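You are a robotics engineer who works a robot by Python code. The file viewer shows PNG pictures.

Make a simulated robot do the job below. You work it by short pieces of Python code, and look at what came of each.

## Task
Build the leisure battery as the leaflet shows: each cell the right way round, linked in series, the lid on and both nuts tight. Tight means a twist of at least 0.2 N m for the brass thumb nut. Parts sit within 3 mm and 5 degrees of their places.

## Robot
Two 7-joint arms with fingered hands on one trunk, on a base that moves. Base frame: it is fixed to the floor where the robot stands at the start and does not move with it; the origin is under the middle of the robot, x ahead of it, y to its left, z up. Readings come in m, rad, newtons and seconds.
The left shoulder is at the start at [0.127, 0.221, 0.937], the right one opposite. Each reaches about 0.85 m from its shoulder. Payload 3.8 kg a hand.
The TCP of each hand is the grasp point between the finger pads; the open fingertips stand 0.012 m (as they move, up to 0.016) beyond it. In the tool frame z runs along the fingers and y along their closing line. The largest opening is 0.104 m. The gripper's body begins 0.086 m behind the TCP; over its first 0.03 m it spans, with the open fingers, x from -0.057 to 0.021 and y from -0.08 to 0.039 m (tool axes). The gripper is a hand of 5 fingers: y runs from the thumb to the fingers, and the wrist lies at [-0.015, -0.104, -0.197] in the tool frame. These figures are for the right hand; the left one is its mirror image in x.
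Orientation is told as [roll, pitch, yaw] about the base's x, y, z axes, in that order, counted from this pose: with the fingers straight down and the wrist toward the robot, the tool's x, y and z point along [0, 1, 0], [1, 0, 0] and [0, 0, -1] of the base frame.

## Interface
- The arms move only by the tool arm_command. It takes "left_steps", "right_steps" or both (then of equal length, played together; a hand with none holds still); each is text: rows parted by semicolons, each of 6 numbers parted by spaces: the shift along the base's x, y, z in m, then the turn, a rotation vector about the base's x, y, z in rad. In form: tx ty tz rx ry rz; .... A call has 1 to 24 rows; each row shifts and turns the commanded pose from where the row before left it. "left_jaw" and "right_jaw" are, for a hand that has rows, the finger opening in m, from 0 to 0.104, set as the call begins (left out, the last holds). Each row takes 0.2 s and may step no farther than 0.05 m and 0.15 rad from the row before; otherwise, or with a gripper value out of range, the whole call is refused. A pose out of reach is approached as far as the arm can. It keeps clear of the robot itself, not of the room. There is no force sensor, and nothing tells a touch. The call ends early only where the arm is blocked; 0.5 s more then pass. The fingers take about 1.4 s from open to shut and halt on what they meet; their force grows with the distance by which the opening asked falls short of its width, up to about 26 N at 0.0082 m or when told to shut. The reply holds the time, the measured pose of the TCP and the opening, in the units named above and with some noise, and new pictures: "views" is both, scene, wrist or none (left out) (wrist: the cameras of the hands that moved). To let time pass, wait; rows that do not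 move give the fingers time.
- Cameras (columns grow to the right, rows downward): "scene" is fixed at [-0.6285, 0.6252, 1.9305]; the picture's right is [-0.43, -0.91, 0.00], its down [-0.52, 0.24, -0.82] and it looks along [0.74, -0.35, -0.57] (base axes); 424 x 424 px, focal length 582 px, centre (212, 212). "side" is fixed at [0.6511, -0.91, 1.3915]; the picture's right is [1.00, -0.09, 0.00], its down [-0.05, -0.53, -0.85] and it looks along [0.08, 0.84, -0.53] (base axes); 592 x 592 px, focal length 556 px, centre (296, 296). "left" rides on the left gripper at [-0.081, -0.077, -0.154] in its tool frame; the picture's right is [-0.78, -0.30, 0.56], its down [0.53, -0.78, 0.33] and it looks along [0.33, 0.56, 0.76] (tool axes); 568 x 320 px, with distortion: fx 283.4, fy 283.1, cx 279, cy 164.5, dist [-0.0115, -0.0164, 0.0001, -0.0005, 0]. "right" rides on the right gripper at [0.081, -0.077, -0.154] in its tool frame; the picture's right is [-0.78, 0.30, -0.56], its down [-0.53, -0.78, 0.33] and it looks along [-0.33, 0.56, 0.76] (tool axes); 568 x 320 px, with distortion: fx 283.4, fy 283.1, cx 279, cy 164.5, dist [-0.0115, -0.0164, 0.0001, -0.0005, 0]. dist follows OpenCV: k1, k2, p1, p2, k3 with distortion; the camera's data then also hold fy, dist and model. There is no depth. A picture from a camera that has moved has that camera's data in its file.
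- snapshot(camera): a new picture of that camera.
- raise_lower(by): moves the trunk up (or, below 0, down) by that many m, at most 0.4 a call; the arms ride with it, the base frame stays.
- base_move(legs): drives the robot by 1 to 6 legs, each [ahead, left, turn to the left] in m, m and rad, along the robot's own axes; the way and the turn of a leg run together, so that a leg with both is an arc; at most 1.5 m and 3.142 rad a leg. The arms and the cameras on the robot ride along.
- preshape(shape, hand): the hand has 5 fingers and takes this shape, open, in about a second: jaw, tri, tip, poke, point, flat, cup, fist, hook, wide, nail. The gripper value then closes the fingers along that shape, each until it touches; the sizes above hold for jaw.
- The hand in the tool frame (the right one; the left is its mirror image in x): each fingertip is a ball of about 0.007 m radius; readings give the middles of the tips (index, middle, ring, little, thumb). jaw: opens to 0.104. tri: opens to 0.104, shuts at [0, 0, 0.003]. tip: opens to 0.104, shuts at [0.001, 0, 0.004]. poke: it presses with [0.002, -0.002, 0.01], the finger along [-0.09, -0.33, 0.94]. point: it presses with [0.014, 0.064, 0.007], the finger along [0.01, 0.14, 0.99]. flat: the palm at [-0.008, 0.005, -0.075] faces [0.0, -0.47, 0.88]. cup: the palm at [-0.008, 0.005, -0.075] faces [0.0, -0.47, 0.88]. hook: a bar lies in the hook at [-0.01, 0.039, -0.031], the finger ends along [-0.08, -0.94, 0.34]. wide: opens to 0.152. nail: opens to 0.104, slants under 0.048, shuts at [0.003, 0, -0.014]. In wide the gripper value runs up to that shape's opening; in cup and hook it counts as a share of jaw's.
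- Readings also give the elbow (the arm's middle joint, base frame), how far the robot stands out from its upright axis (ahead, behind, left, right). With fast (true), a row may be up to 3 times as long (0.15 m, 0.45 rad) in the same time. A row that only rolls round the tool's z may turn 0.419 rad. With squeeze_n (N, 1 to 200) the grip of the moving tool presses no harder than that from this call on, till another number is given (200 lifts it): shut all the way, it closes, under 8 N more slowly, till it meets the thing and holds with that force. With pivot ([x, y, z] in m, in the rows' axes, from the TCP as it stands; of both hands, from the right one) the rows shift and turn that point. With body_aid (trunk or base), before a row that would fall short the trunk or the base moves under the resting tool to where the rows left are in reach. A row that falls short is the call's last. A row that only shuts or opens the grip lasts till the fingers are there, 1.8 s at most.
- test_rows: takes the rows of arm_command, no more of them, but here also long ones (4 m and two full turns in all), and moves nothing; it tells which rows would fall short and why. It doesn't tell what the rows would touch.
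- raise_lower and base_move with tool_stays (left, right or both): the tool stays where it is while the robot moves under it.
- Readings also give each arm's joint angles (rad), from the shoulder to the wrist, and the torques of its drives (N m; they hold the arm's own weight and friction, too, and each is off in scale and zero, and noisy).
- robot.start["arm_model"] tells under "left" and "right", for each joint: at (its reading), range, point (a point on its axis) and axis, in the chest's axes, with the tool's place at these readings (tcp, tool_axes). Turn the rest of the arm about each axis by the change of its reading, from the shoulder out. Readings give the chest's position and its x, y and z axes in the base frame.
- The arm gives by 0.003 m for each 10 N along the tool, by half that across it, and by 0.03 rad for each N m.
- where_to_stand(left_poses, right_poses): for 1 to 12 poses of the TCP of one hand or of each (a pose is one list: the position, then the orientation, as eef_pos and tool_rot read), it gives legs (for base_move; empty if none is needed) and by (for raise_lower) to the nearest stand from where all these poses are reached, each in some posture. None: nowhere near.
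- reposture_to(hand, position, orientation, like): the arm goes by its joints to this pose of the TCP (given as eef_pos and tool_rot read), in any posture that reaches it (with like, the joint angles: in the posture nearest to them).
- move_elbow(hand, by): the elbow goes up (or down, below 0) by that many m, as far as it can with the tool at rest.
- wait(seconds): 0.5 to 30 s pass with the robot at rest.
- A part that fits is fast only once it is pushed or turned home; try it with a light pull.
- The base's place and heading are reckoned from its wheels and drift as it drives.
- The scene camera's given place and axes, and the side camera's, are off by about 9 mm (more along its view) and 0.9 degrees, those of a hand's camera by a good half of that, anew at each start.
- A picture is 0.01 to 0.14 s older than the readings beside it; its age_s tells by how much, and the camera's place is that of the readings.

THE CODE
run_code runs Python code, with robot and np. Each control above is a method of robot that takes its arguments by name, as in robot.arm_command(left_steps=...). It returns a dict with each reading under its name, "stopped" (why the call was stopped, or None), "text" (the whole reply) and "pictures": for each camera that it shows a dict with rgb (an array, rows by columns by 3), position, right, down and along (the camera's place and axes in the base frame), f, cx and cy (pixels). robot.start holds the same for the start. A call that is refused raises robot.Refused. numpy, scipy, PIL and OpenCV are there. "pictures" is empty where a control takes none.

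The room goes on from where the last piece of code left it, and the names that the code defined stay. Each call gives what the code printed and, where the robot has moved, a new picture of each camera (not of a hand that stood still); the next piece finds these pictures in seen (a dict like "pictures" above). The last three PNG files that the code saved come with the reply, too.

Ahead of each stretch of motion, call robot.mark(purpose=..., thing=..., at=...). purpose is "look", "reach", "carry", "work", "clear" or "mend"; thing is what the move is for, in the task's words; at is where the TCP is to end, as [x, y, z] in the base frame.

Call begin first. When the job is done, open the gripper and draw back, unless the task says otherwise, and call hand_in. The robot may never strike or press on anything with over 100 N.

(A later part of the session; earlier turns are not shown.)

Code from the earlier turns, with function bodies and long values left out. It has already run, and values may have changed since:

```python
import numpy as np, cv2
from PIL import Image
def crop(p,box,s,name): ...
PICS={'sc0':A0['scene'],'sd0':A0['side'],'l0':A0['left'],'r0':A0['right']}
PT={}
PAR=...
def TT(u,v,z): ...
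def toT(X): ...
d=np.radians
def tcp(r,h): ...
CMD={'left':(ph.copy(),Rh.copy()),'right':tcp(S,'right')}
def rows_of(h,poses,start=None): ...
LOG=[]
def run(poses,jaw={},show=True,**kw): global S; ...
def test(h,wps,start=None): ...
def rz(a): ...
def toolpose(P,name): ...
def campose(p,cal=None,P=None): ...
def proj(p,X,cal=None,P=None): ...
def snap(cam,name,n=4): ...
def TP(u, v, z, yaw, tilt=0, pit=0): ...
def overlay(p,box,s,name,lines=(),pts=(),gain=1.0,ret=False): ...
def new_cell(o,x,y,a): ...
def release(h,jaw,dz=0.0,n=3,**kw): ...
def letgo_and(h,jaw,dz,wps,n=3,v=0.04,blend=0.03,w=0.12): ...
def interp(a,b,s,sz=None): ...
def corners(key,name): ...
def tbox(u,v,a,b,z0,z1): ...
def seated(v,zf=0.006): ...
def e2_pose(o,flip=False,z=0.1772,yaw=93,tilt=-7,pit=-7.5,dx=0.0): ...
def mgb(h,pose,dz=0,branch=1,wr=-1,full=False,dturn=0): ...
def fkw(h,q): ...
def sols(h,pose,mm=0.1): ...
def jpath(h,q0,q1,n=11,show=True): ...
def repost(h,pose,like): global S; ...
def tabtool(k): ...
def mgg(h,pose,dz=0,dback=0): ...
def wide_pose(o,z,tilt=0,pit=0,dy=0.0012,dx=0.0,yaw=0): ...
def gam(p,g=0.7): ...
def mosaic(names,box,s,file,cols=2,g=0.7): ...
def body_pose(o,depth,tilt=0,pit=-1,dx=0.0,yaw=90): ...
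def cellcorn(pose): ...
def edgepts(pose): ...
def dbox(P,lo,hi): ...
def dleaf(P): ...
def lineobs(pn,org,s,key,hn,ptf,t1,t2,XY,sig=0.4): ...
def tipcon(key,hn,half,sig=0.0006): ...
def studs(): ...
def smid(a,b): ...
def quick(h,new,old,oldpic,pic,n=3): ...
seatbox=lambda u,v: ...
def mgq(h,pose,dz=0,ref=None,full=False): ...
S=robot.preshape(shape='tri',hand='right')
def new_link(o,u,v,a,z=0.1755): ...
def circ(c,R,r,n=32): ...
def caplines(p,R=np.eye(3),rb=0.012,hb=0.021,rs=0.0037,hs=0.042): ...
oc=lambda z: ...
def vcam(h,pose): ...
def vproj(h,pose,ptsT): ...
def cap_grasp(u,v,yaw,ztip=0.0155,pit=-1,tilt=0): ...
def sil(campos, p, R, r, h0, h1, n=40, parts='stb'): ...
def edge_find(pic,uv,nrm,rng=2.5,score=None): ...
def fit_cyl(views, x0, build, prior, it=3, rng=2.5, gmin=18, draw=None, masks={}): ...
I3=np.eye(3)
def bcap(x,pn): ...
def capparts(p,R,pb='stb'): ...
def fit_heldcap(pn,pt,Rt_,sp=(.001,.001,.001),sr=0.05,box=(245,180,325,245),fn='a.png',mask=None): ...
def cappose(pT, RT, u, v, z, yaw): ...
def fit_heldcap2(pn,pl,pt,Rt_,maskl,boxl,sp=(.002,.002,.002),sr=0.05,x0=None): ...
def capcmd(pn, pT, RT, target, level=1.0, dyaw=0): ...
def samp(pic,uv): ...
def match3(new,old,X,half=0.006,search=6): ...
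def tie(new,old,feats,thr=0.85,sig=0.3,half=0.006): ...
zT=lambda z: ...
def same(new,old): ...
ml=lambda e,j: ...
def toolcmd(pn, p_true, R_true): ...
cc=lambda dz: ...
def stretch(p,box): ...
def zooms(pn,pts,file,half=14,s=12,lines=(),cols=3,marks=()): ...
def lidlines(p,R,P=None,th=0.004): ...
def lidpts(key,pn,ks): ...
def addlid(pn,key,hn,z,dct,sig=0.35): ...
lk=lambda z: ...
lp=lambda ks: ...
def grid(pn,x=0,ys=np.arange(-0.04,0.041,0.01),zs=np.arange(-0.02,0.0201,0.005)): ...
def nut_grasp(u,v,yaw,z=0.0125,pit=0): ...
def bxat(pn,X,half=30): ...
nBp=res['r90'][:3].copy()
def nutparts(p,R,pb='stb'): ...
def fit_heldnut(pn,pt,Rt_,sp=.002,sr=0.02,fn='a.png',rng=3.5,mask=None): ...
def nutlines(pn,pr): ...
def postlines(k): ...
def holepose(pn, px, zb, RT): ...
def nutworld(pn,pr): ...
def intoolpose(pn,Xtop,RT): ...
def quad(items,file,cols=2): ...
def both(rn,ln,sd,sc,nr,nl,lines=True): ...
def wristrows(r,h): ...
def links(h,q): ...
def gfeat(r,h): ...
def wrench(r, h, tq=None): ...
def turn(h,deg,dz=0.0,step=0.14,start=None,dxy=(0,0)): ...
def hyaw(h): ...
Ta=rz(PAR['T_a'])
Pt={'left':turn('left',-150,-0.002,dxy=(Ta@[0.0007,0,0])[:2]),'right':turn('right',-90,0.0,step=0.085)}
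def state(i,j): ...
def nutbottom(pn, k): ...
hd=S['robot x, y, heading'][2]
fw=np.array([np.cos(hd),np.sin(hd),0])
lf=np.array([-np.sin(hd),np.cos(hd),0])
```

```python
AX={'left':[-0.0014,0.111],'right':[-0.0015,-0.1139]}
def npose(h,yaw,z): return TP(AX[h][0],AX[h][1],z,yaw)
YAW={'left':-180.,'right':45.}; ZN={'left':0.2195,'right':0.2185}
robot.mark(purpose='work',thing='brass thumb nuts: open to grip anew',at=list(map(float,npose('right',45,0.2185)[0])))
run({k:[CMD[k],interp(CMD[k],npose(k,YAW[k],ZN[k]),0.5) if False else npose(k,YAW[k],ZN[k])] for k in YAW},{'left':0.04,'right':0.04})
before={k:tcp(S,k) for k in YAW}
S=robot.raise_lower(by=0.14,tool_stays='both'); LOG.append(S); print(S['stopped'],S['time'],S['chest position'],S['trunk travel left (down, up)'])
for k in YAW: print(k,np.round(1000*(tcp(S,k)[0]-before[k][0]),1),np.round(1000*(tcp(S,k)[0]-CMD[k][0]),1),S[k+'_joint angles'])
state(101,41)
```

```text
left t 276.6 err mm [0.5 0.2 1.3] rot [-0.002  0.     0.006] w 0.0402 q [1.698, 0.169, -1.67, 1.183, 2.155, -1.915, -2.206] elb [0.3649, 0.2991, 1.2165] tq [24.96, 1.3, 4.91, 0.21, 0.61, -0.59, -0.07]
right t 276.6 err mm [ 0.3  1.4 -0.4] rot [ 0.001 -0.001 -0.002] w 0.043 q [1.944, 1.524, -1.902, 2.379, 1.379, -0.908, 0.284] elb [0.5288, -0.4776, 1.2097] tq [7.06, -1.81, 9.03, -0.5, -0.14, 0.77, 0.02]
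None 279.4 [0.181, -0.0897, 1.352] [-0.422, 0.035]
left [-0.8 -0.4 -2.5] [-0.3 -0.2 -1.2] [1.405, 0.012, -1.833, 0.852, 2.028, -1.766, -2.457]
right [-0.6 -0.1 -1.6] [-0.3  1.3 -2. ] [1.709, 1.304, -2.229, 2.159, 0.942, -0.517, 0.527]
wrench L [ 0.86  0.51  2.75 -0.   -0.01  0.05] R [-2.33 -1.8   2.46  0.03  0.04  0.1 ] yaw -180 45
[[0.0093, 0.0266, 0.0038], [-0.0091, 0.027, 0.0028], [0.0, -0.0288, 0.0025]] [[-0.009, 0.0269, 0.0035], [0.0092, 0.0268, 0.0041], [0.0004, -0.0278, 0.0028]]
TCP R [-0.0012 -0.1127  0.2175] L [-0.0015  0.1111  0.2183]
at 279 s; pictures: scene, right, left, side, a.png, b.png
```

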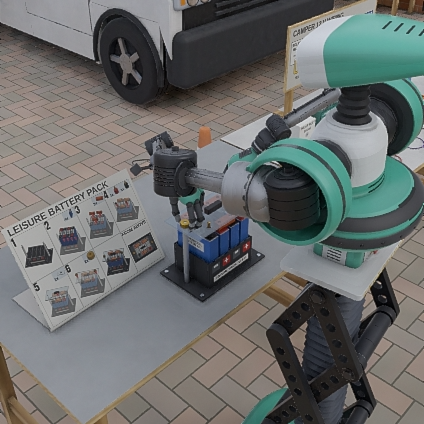

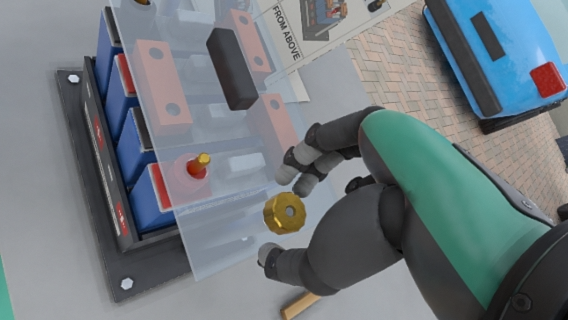

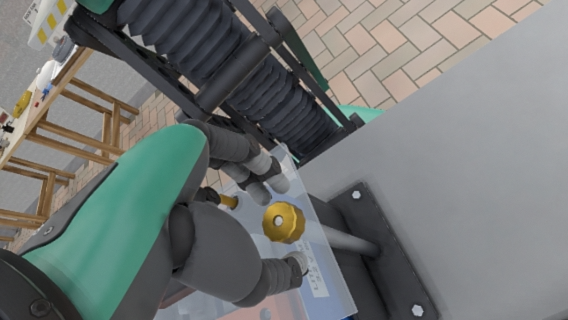

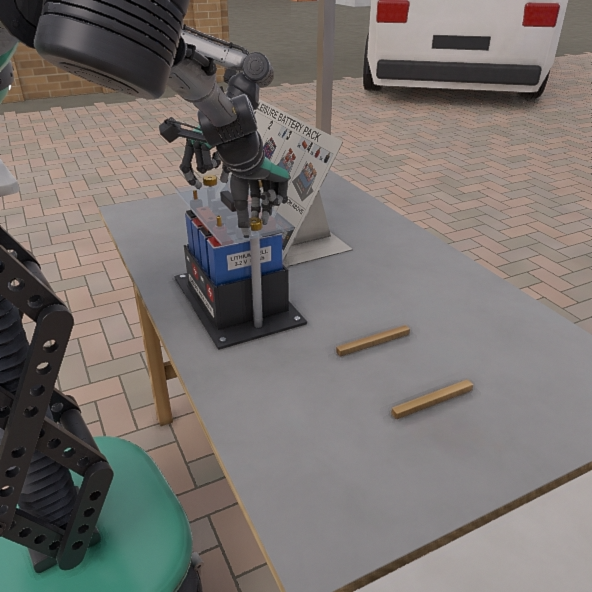

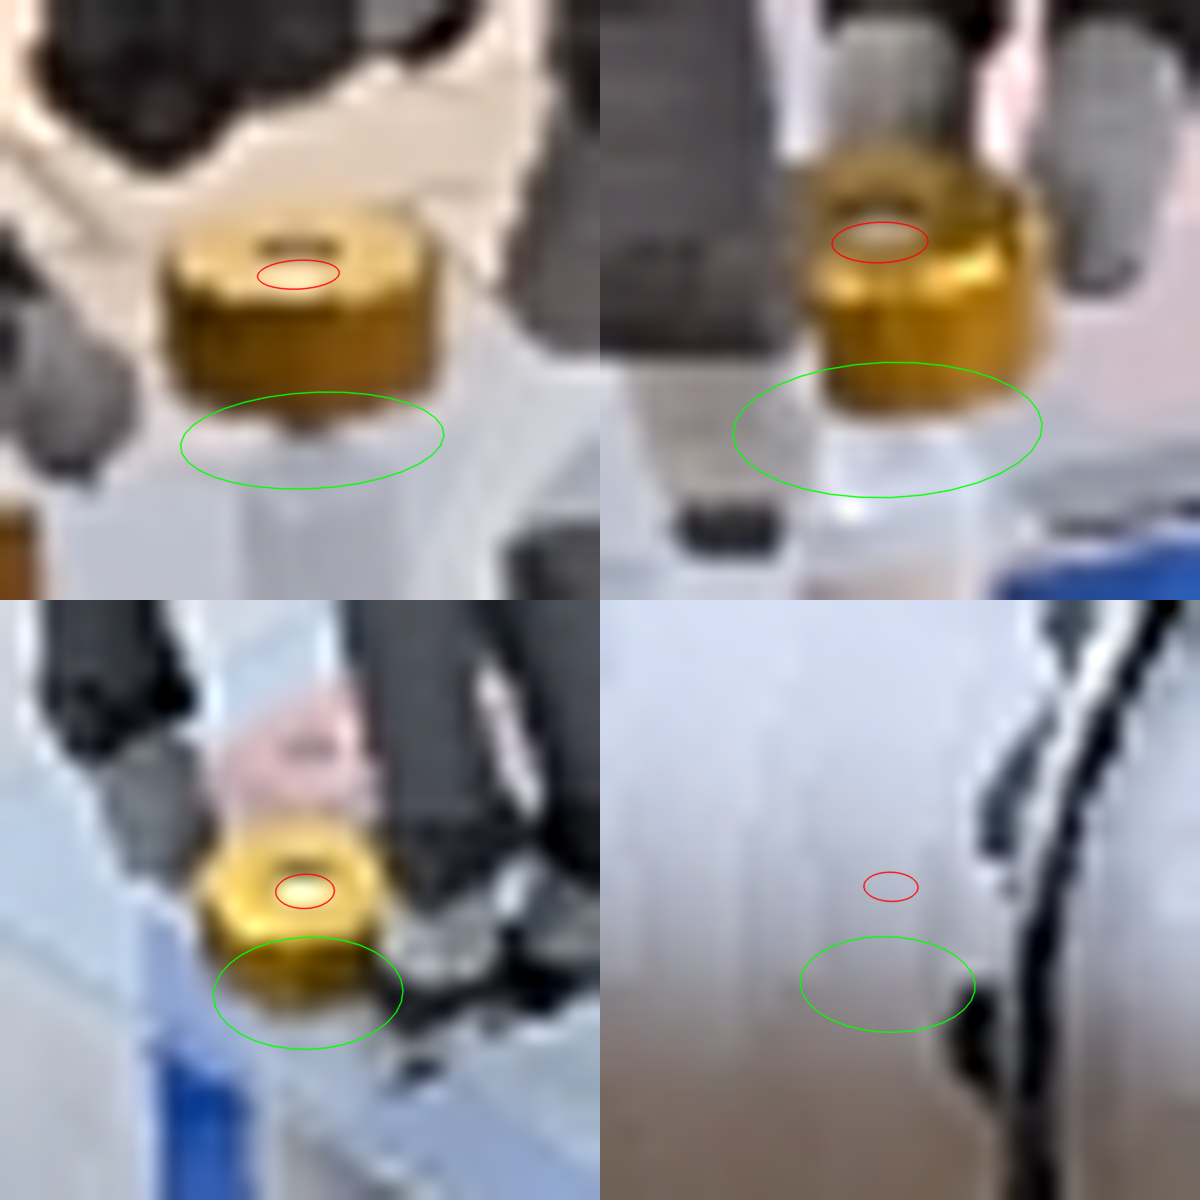

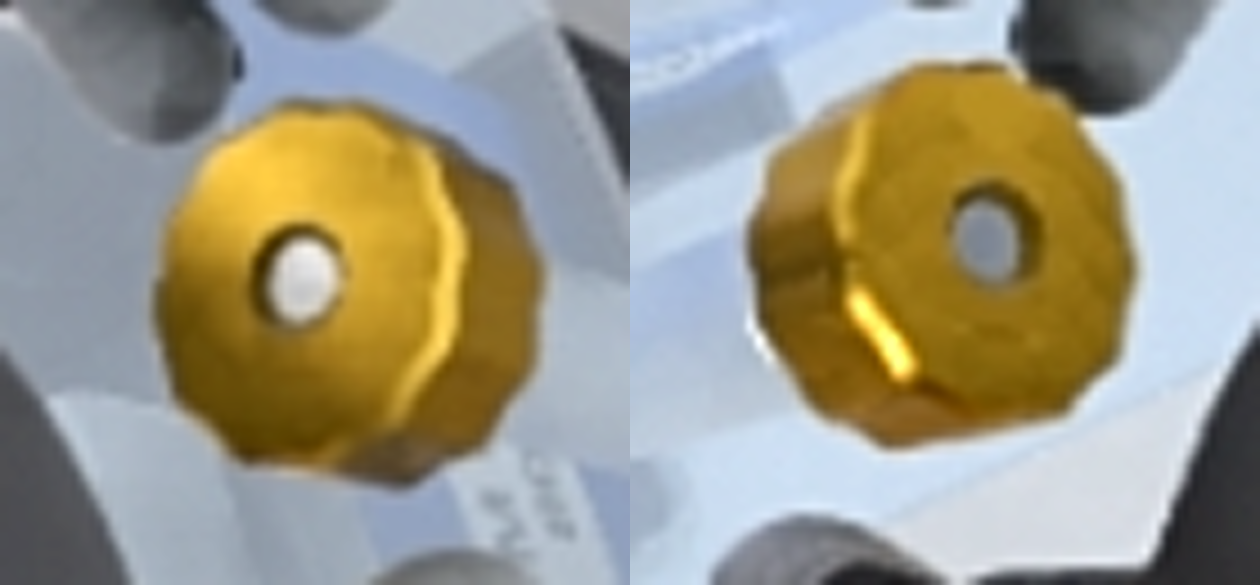

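```python
def rollrows(h,y1,step,n=None,z1=None):
    y0=YAW[h]; z0=ZN[h]; z1=z0 if z1 is None else z1; a=d(y1-y0)
    if n is None: n=max(2,int(np.ceil(abs(a)/step+1.3)))
    w=np.ones(n)
    if n>5: w[[0,-1]]=0.45; w[[1,-2]]=0.9
    s=np.cumsum(w)/w.sum()
    return [npose(h,y0+(y1-y0)*t,z0+(z1-z0)*t) for t in s]
Pt={'left':rollrows('left',55,0.27)}; Pt['right']=rollrows('right',200,0.27,n=len(Pt['left'])); print(len(Pt['left']))
for k in Pt: test(k,Pt[k])
robot.mark(purpose='work',thing='brass thumb nuts: turn the open hands back',at=list(map(float,Pt['right'][-1][0])))
ok=run(Pt); YAW={'left':55.,'right':200.}
state(102,42)
```

```text
17
every row is in reach
left fingertips at the last pose, as now bent (base frame): [[0.581, 0.172, 0.996], [0.563, 0.176, 0.996], [0.54, 0.147, 1.056], [0.528, 0.147, 1.062], [0.56, 0.12, 0.997]]
every row is in reach
right fingertips at the last pose, as now bent (base frame): [[0.634, -0.085, 0.995], [0.622, -0.072, 0.996], [0.637, -0.037, 1.054], [0.631, -0.028, 1.061], [0.67, -0.041, 0.996]]
left t 283.3 err mm [-1.8  1.  -2.1] rot [-0.     0.004  0.006] w 0.0403 q [1.246, 0.244, -1.686, 1.684, 0.744, -1.85, 2.264] elb [0.3186, 0.2955, 1.2545] tq [21.29, -0.97, 4.72, 1.6, -0.52, -0.51, -0.07]
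right t 283.3 err mm [-0.2  1.  -0.6] rot [ 0.001 -0.002 -0.   ] w 0.0429 q [1.534, 0.637, -1.97, 1.443, 1.948, -1.689, -2.587] elb [0.6193, -0.2649, 1.3297] tq [15.07, 0.04, 8.81, -0.87, 0.69, -0.54, 0.01]
wrench L [-0.51 -0.09  0.47  0.02  0.03  0.05] R [ 0.38  0.31  0.2   0.03  0.01 -0.08] yaw 55 -160
[[0.0093, 0.0266, 0.0038], [-0.0091, 0.027, 0.0028], [0.0, -0.0288, 0.0025]] [[-0.009, 0.0269, 0.0035], [0.0092, 0.0268, 0.0041], [0.0004, -0.0278, 0.0028]]
TCP R [-0.001  -0.1128  0.2194] L [-0.0026  0.1123  0.2186]
at 283 s; pictures: scene, right, left, side, a.png, b.png
```

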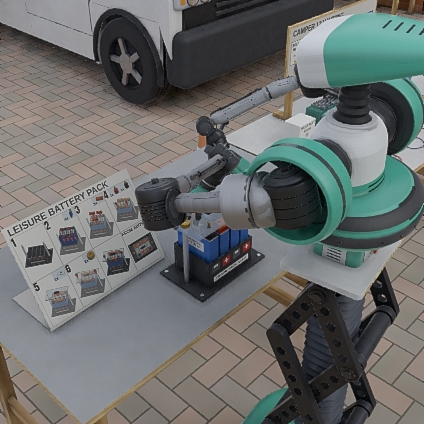

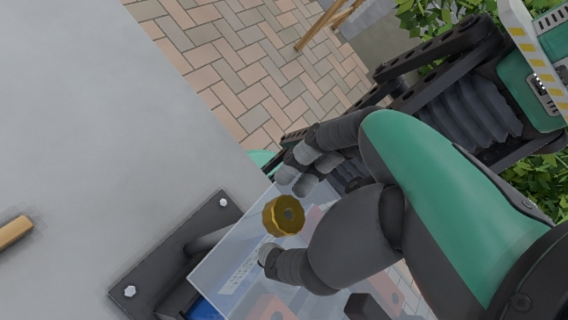

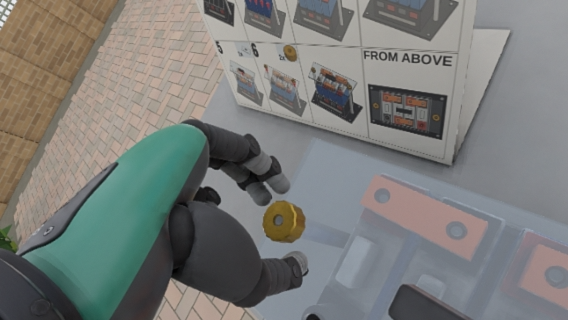

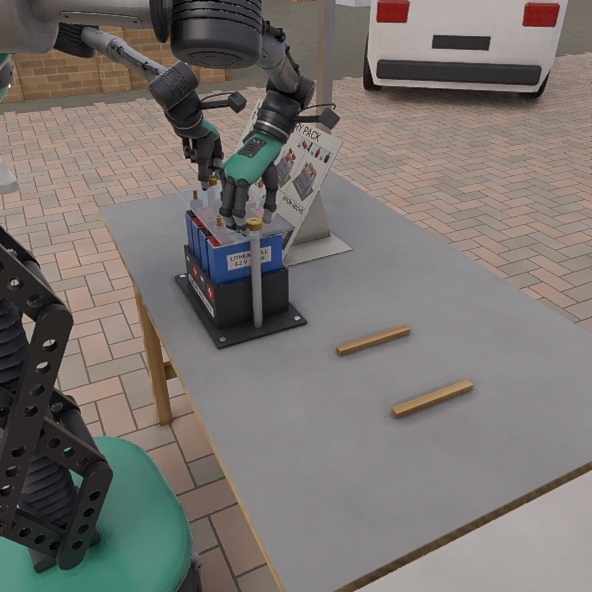

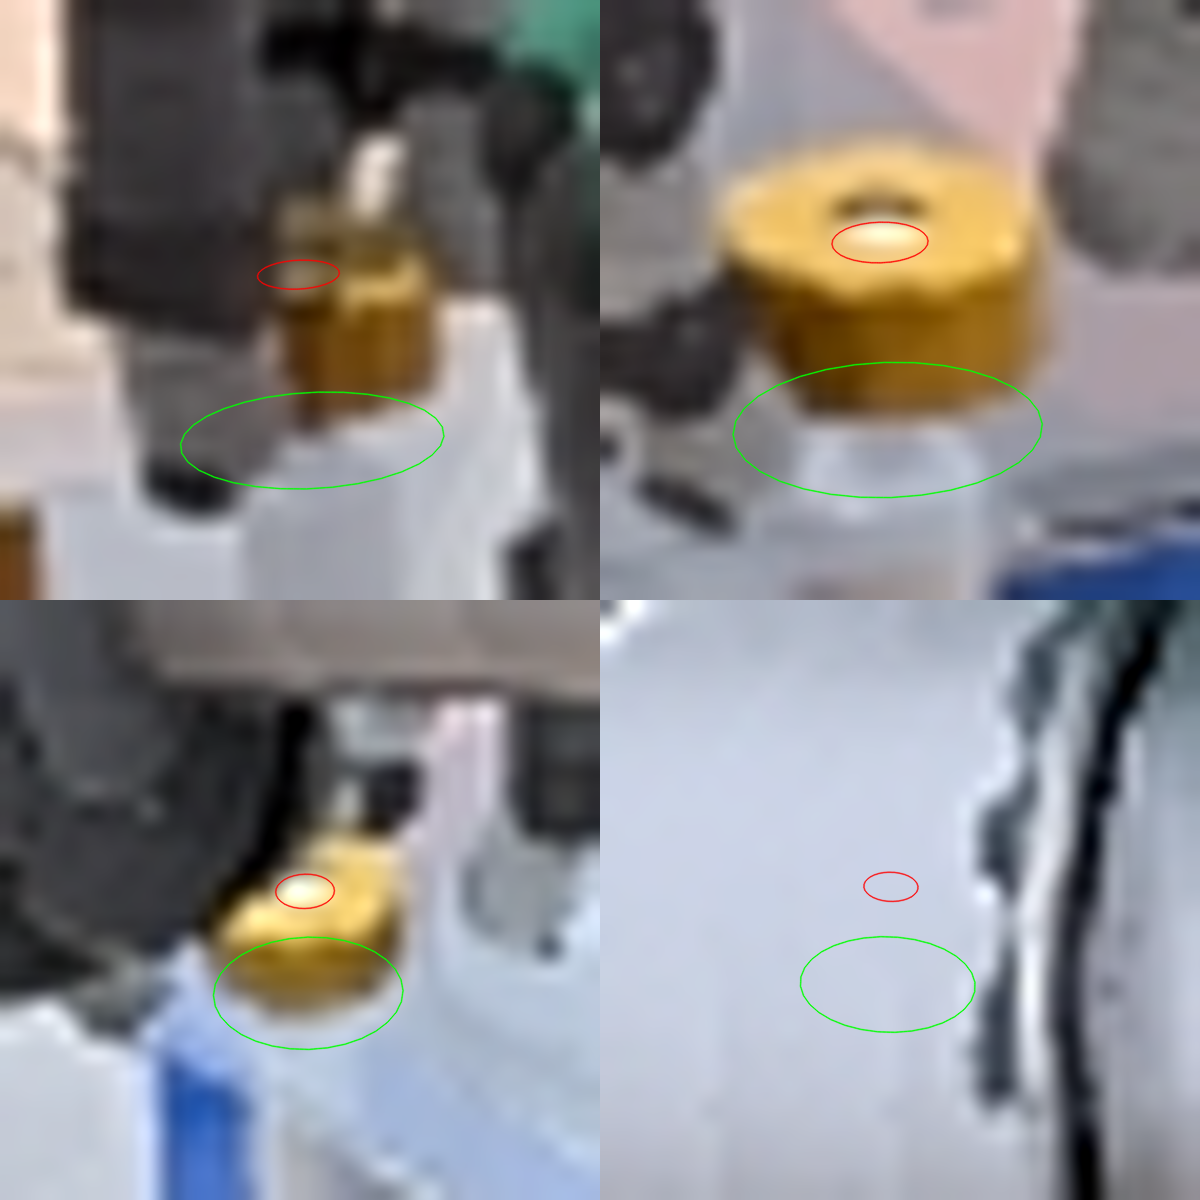

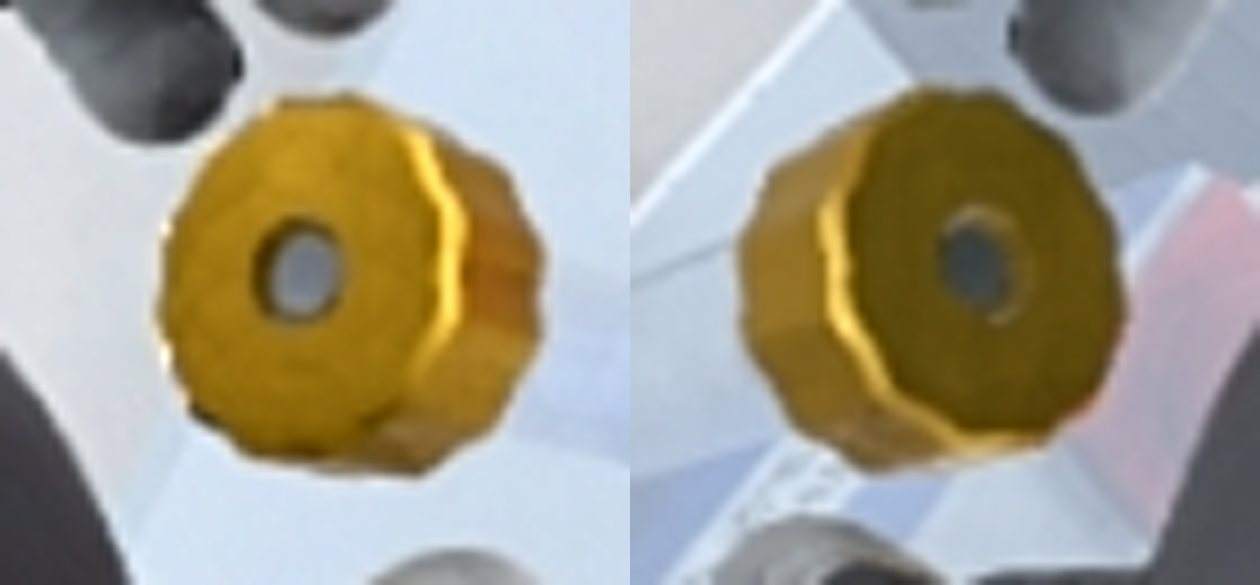

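```python
def drive(y1,dz,step=0.21,sq=18,close=True):
    global YAW
    n=max(int(np.ceil(abs(d(y1[k]-YAW[k]))/step+1.3)) for k in y1)
    Pt={k:([CMD[k]] if close else [])+rollrows(k,y1[k],step,n=n,z1=ZN[k]+dz) for k in y1}
    for k in Pt:
        t=robot.test_rows(**{k+'_steps':'; '.join(rows_of(k,Pt[k]))})['text']; assert t.startswith('every row'),t
    robot.mark(purpose='work',thing='brass thumb nut%s: screw down clockwise'%('s' if len(y1)>1 else ''),at=list(map(float,list(Pt.values())[-1][-1][0])))
    ok=run(Pt,{k:0.0 for k in y1} if close else {},squeeze_n=sq)
    for k in y1: YAW[k]=float(y1[k]); ZN[k]+=dz
    return ok
drive({'left':-195,'right':-50},-0.001)
state(103,43); print(nutbottom('sd102','L'),nutbottom('sd102','R'),nutbottom('sd103','L'),nutbottom('sd103','R'))
```

```text
left t 289.2 err mm [ 2.3  1.2 -1. ] rot [-0.007 -0.003  0.01 ] w 0.019 q [1.4, -0.037, -1.836, 0.845, 1.913, -1.833, -2.656] elb [0.3706, 0.2322, 1.2925] tq [23.25, -2.65, 4.03, 0.91, 1.06, -0.34, -0.2]
right t 289.2 err mm [ 0.9  3.8 -1.9] rot [ 0.     0.001 -0.006] w 0.0189 q [1.306, 0.866, -1.782, 2.096, 0.738, -1.763, 2.347] elb [0.6019, -0.3358, 1.2921] tq [9.45, 1.32, 6.41, 0.77, 0.77, -1.78, -0.18]
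wrench L [-0.81 -3.5   0.64  0.05 -0.02 -0.05] R [-6.31 -4.74  0.21 -0.03  0.06 -0.2 ] yaw 166 -50
[[0.0092, 0.0141, 0.0029], [-0.0092, 0.0161, 0.0039], [0.0009, -0.0175, 0.0024]] [[-0.009, 0.0172, 0.004], [0.0086, 0.0163, 0.0026], [0.0008, -0.017, 0.0023]]
TCP R [ 0.0004 -0.1109  0.2173] L [0.0002 0.1114 0.2177]
0.2084 0.2088 0.2075 0.2077
at 289 s; pictures: scene, right, left, side, a.png, b.png
```

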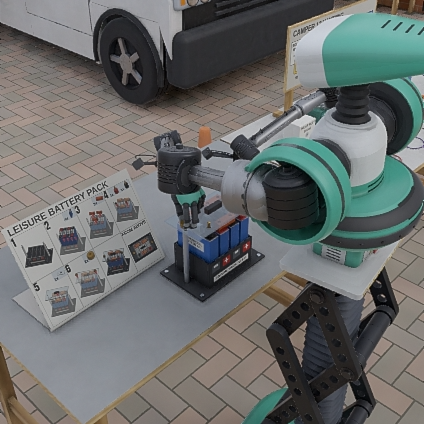

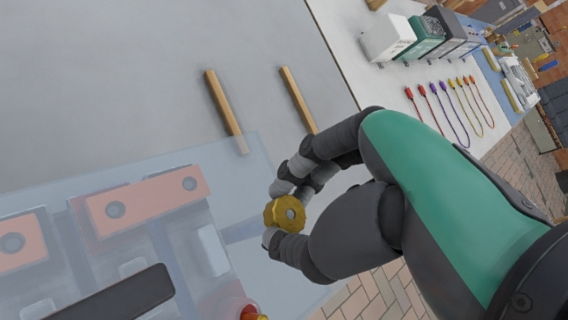

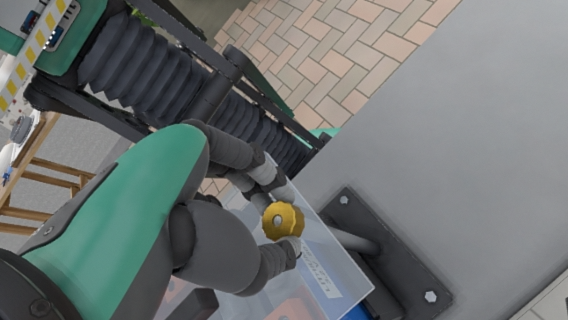

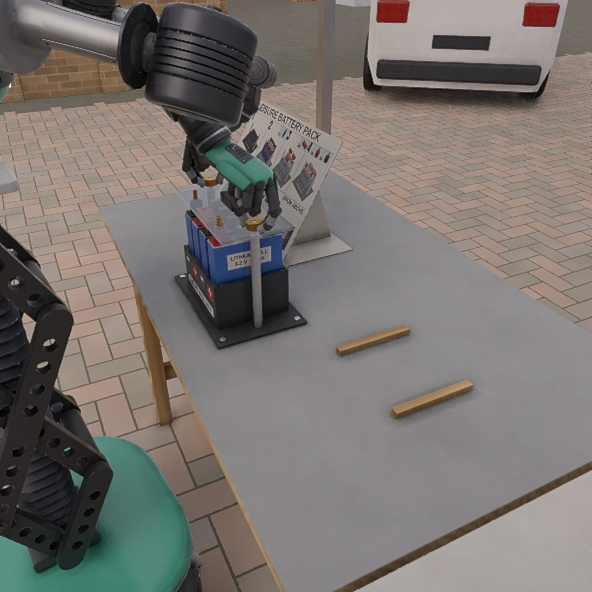

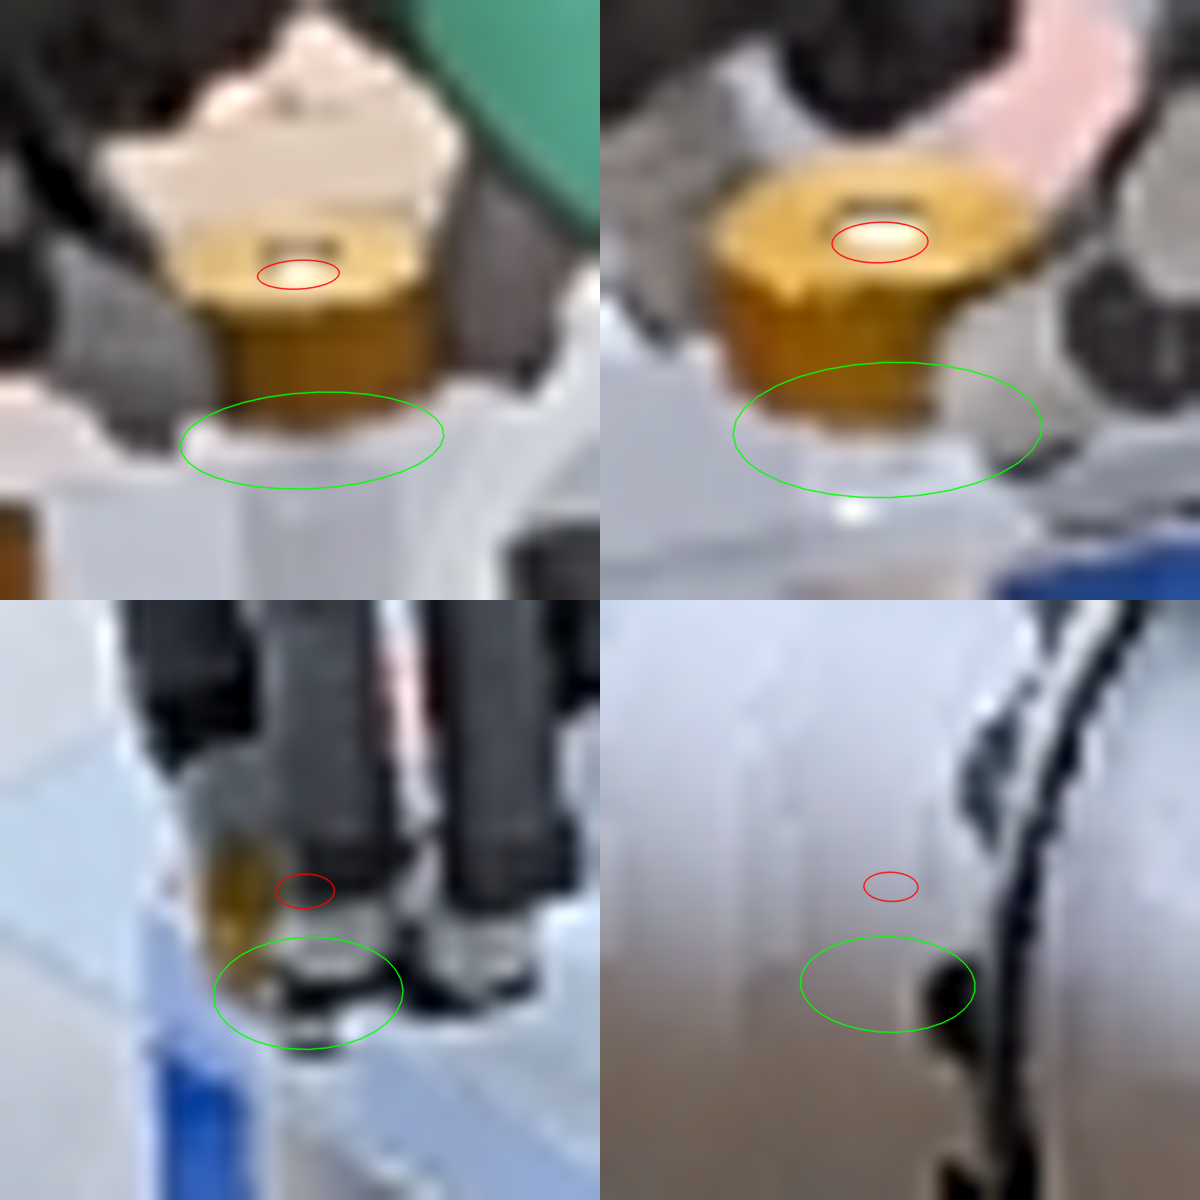

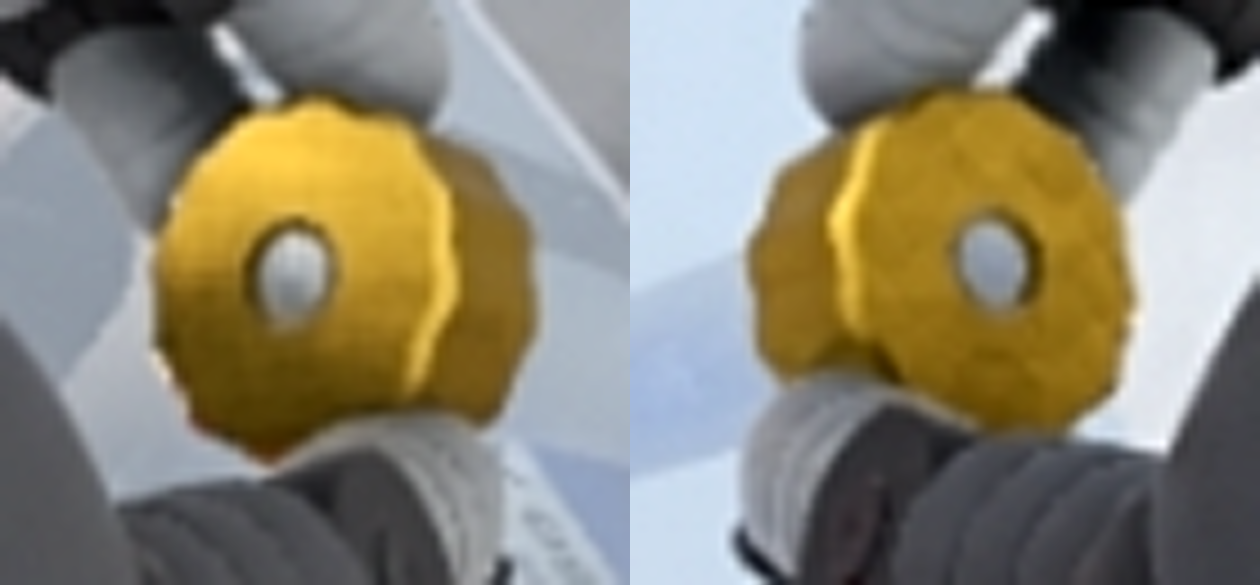

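```python
def npose(h,yaw,z):
    u,v=AX[h]
    if h=='right': t=np.clip((200-yaw)/250,0,1); u+=0.0012*t; v+=0.0016*t
    else: t=np.clip((55-yaw)/250,0,1); u+=0.001; v+=0.0005*t
    return TP(u,v,z,yaw)
def back(y1,z1=None,step=0.3,jaw=0.039):
    n=max(int(np.ceil(abs(d(y1[k]-YAW[k]))/step+1.3)) for k in y1)
    z1={k:ZN[k] for k in y1} if z1 is None else z1
    Pt={k:[CMD[k]]+rollrows(k,y1[k],step,n=n,z1=z1[k]) for k in y1}
    for k in Pt:
        t=robot.test_rows(**{k+'_steps':'; '.join(rows_of(k,Pt[k]))})['text']; assert t.startswith('every row'),t
    robot.mark(purpose='work',thing='brass thumb nut%s: open and turn the hand back for the next stroke'%('s' if len(y1)>1 else ''),at=list(map(float,list(Pt.values())[-1][-1][0])))
    ok=run(Pt,{k:jaw for k in y1})
    for k in y1: YAW[k]=float(y1[k]); ZN[k]=z1[k]
    return ok
try:
    back({'left':55,'right':200})
except robot.Refused as e:
    print('refused',e)
state(104,44); print(nutbottom('sd104','L'),nutbottom('sd104','R'))
```

```text
left t 294.4 err mm [-1.   1.3 -1.5] rot [-0.003  0.001  0.006] w 0.0393 q [1.127, 0.253, -1.569, 1.681, 0.611, -1.906, 2.178] elb [0.3064, 0.2909, 1.2286] tq [20.2, -1.27, 4.36, 2.53, -0.41, -0.5, -0.17]
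right t 294.4 err mm [ 0.6  0.9 -1.1] rot [-0.003  0.001  0.002] w 0.0397 q [1.527, 0.634, -1.965, 1.438, 1.943, -1.693, -2.587] elb [0.619, -0.2608, 1.3279] tq [14.5, -0.08, 7.93, -0.53, 0.61, -0.57, -0.08]
wrench L [-1.42 -0.02  0.47  0.02  0.02 -0.04] R [-0.3  -0.09 -1.42  0.02  0.    0.05] yaw 55 -160
[[0.009, 0.0266, 0.0036], [-0.009, 0.0265, 0.004], [0.0001, -0.027, 0.0028]] [[-0.0089, 0.0257, 0.0038], [0.0085, 0.0275, 0.0038], [0.0002, -0.0278, 0.003]]
TCP R [-0.0003 -0.1128  0.2171] L [-0.0003  0.1124  0.2167]
0.2075 0.2076
at 294 s; pictures: scene, right, left, side, a.png, b.png
```

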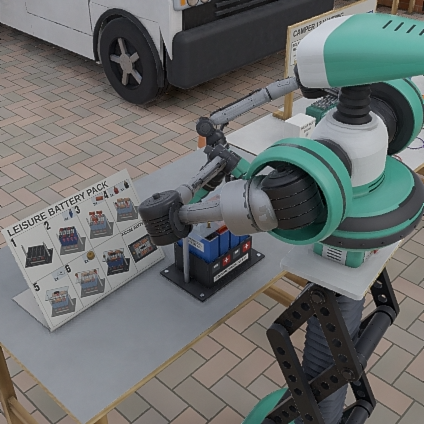

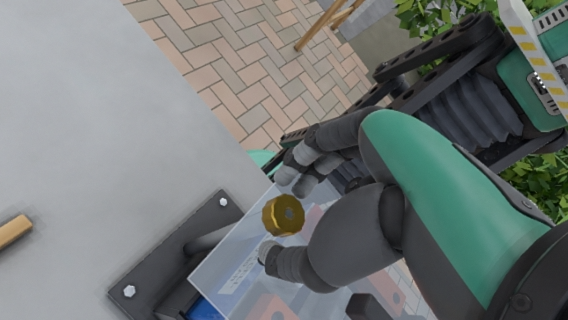

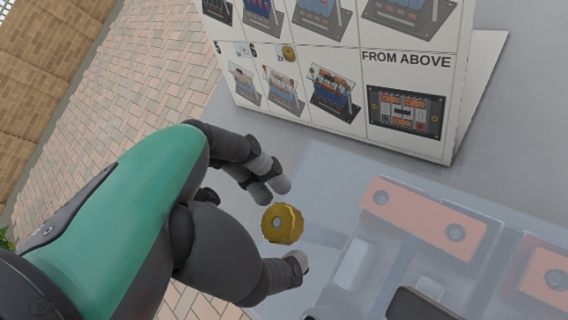

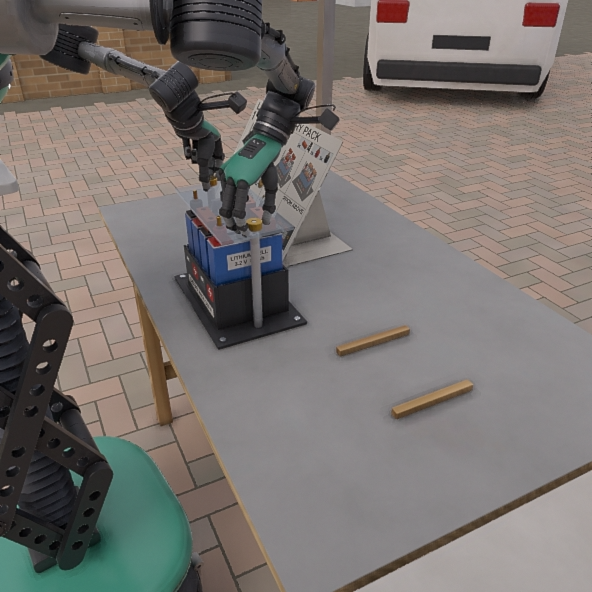

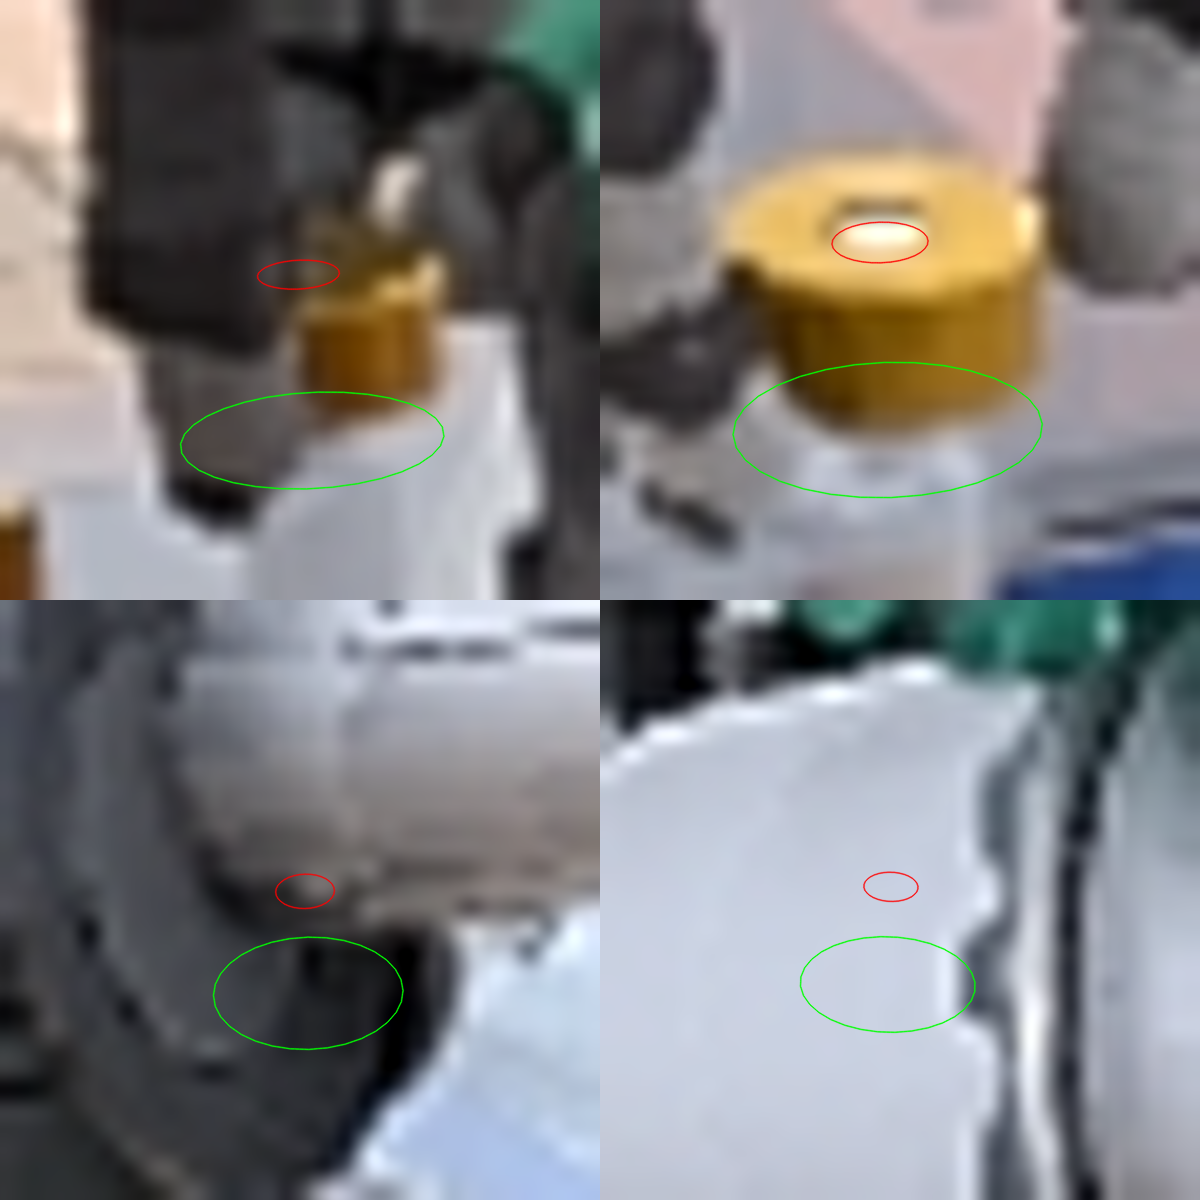

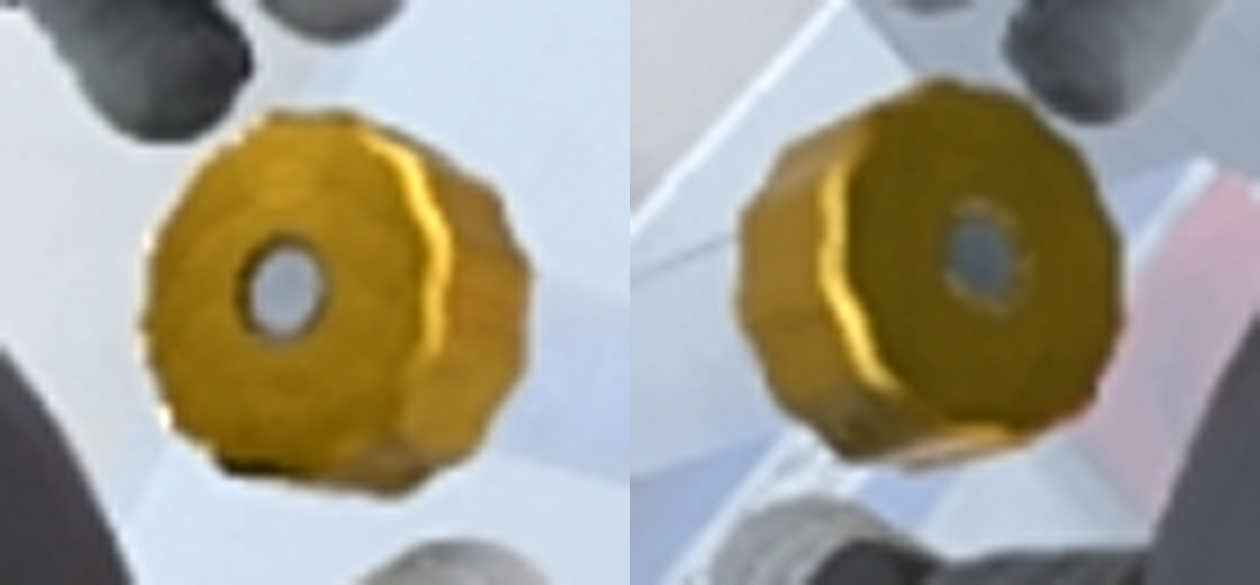

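```python
drive({'left':-195,'right':-50},-0.0005)
state(105,45); print(nutbottom('sd105','L'),nutbottom('sd105','R'))
```

```text
left t 299.8 err mm [-0.8  0.4 -0.6] rot [-0.007 -0.002  0.009] w 0.017 q [1.382, -0.033, -1.805, 0.838, 1.88, -1.847, -2.662] elb [0.3673, 0.2328, 1.2926] tq [24.34, -1.75, 4.2, -0.16, 0.37, -0.37, -0.1]
right t 299.8 err mm [-1.4  0.6  0. ] rot [ 0.006 -0.003 -0.002] w 0.019 q [1.295, 0.864, -1.773, 2.096, 0.728, -1.765, 2.346] elb [0.6048, -0.3344, 1.2874] tq [12.13, -1.56, 10.13, 1.69, -1.26, 0.75, 0.16]
wrench L [ 1.97 -1.45  1.77  0.06 -0.02 -0.03] R [ 3.    5.2  -1.39 -0.   -0.05  0.02] yaw 166 -50
[[0.0087, 0.0159, 0.0032], [-0.0097, 0.0155, 0.004], [-0.002, -0.0168, 0.0023]] [[-0.0089, 0.0143, 0.0041], [0.009, 0.0163, 0.0029], [-0.0012, -0.0166, 0.003]]
TCP R [-0.     -0.1111  0.2174] L [-0.0005  0.112   0.2172]
0.2069 0.2073
at 300 s; pictures: scene, right, left, side, a.png, b.png
```

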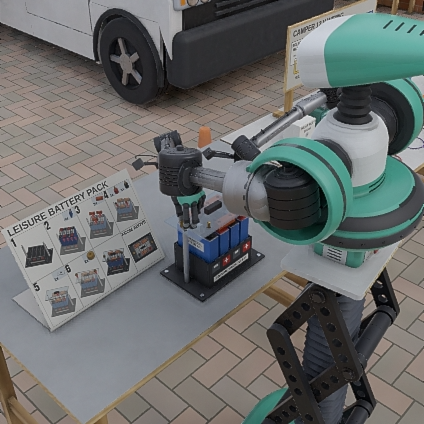

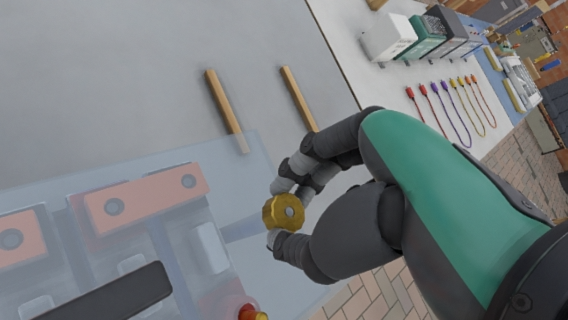

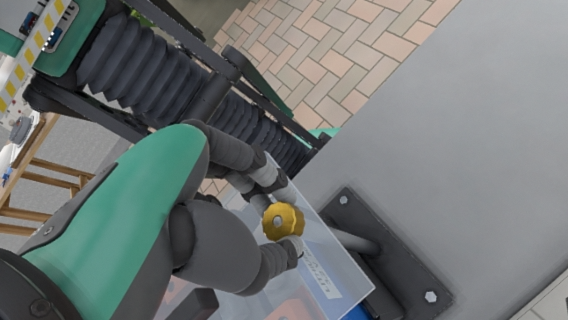

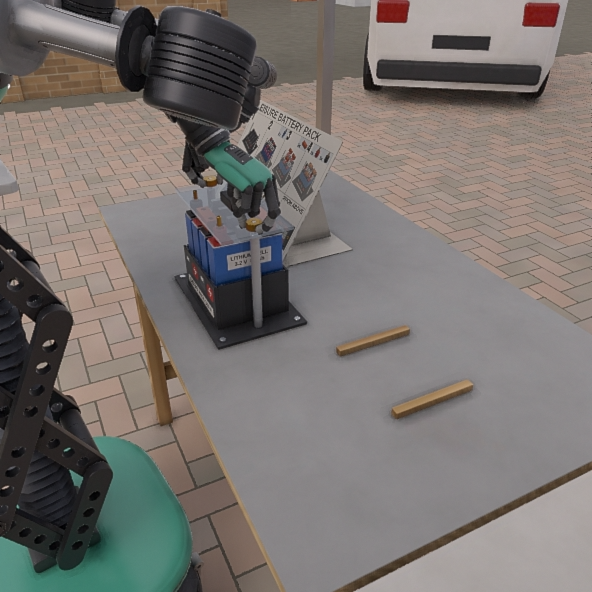

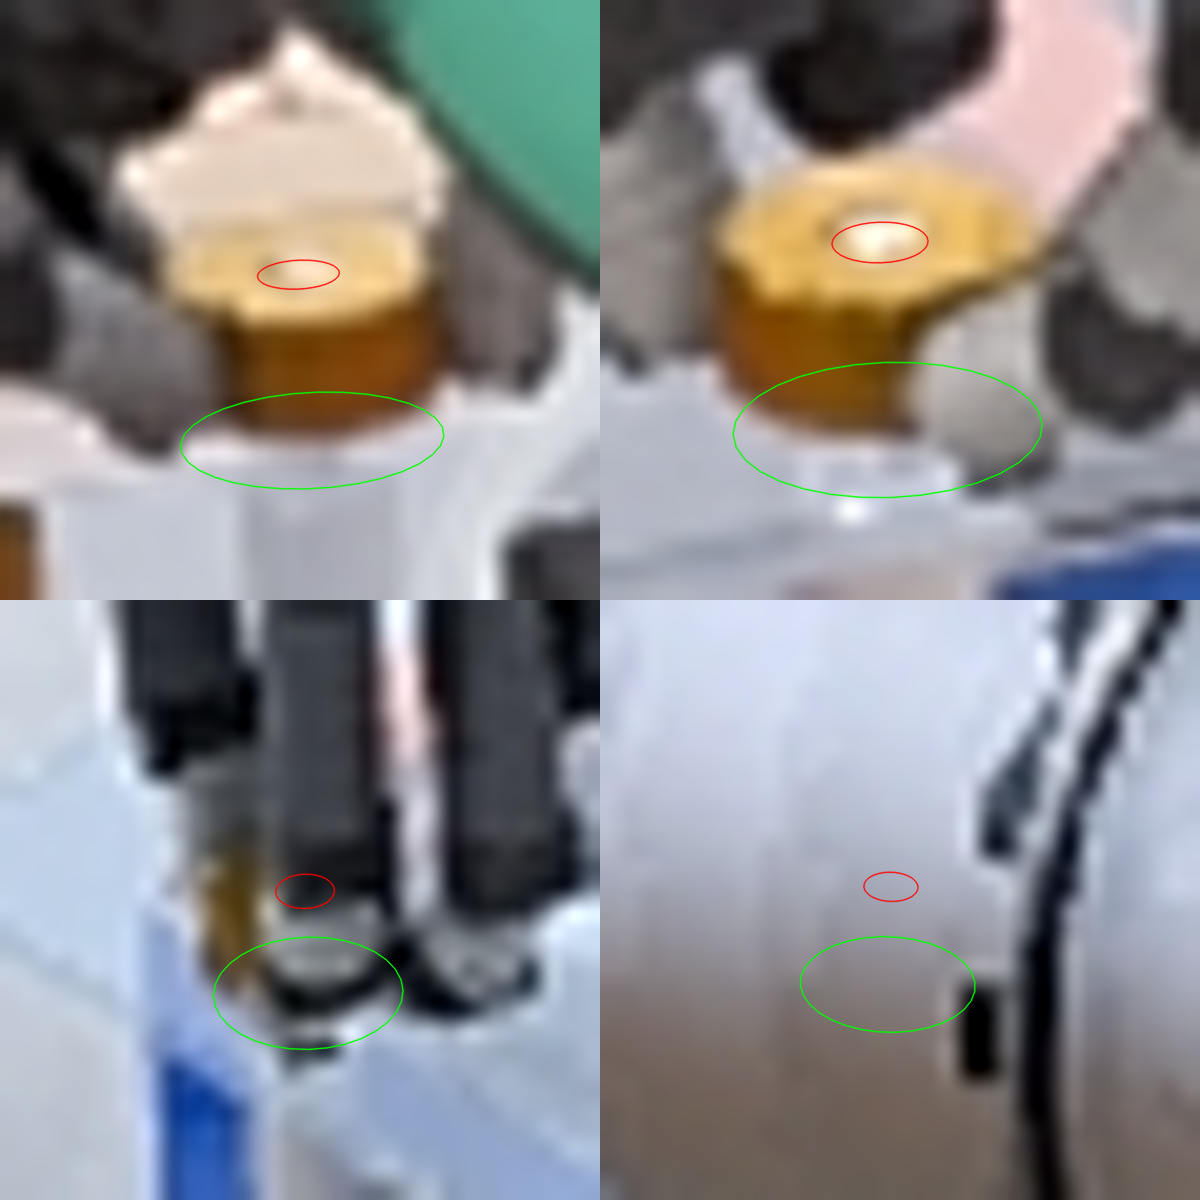

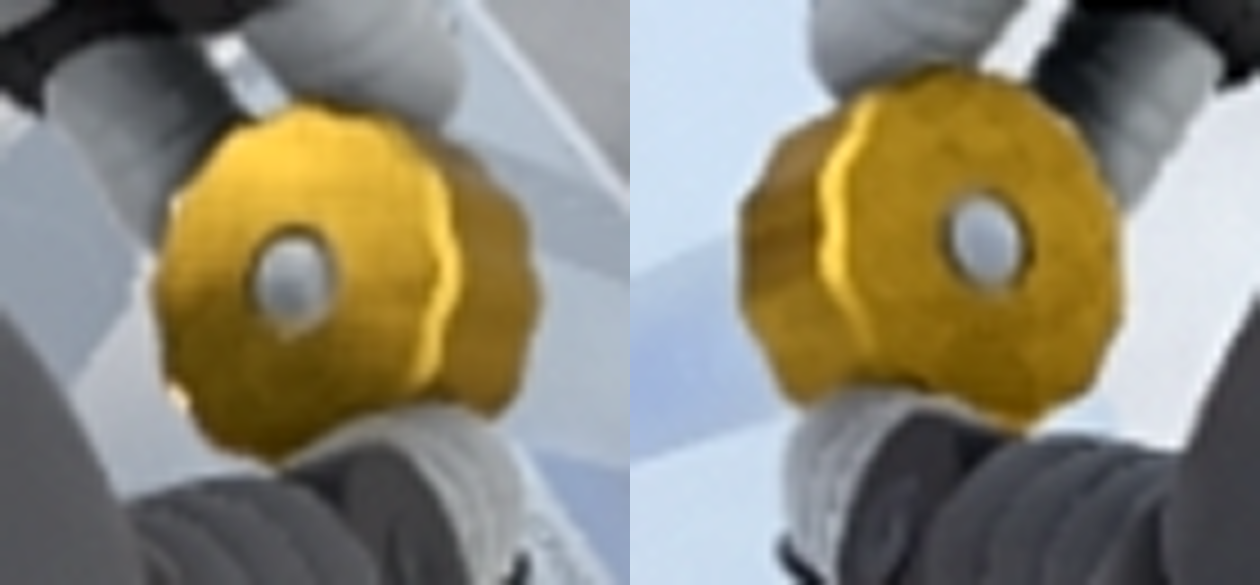

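```python
Lp=TT(0,0,0.1998); LR=rz(PAR['T_a'])
overlay(stretch(PICS['sd104'],(205,200,305,265)),(205,200,305,265),12,'a.png',lines=lidlines(Lp,LR)[:10])
quad([('l31',(110,0,160,45),12,[]),('sd82',(361,267,386,289),24,[circ(nBp,I3,0.013),circ(nBp+[0,0,0.0143],I3,0.013)])],'b.png') if False else None
a=overlay(stretch(PICS['l30'],(155,33,205,83)),(155,33,205,83),12,'x.png',ret=True); b=overlay(stretch(PICS['sd82'],(361,266,386,291)),(361,266,386,291),24,'x.png',lines=[circ(nBp,I3,0.013),circ(nBp+[0,0,0.0143],I3,0.013)],ret=True)
Image.fromarray(np.hstack([a,b])).save('b.png')
crop(gam(PICS['sd104'],0.8),(205,200,305,265),12,'c.png')
```

```text
at 300 s; pictures: a.png, b.png, c.png
```

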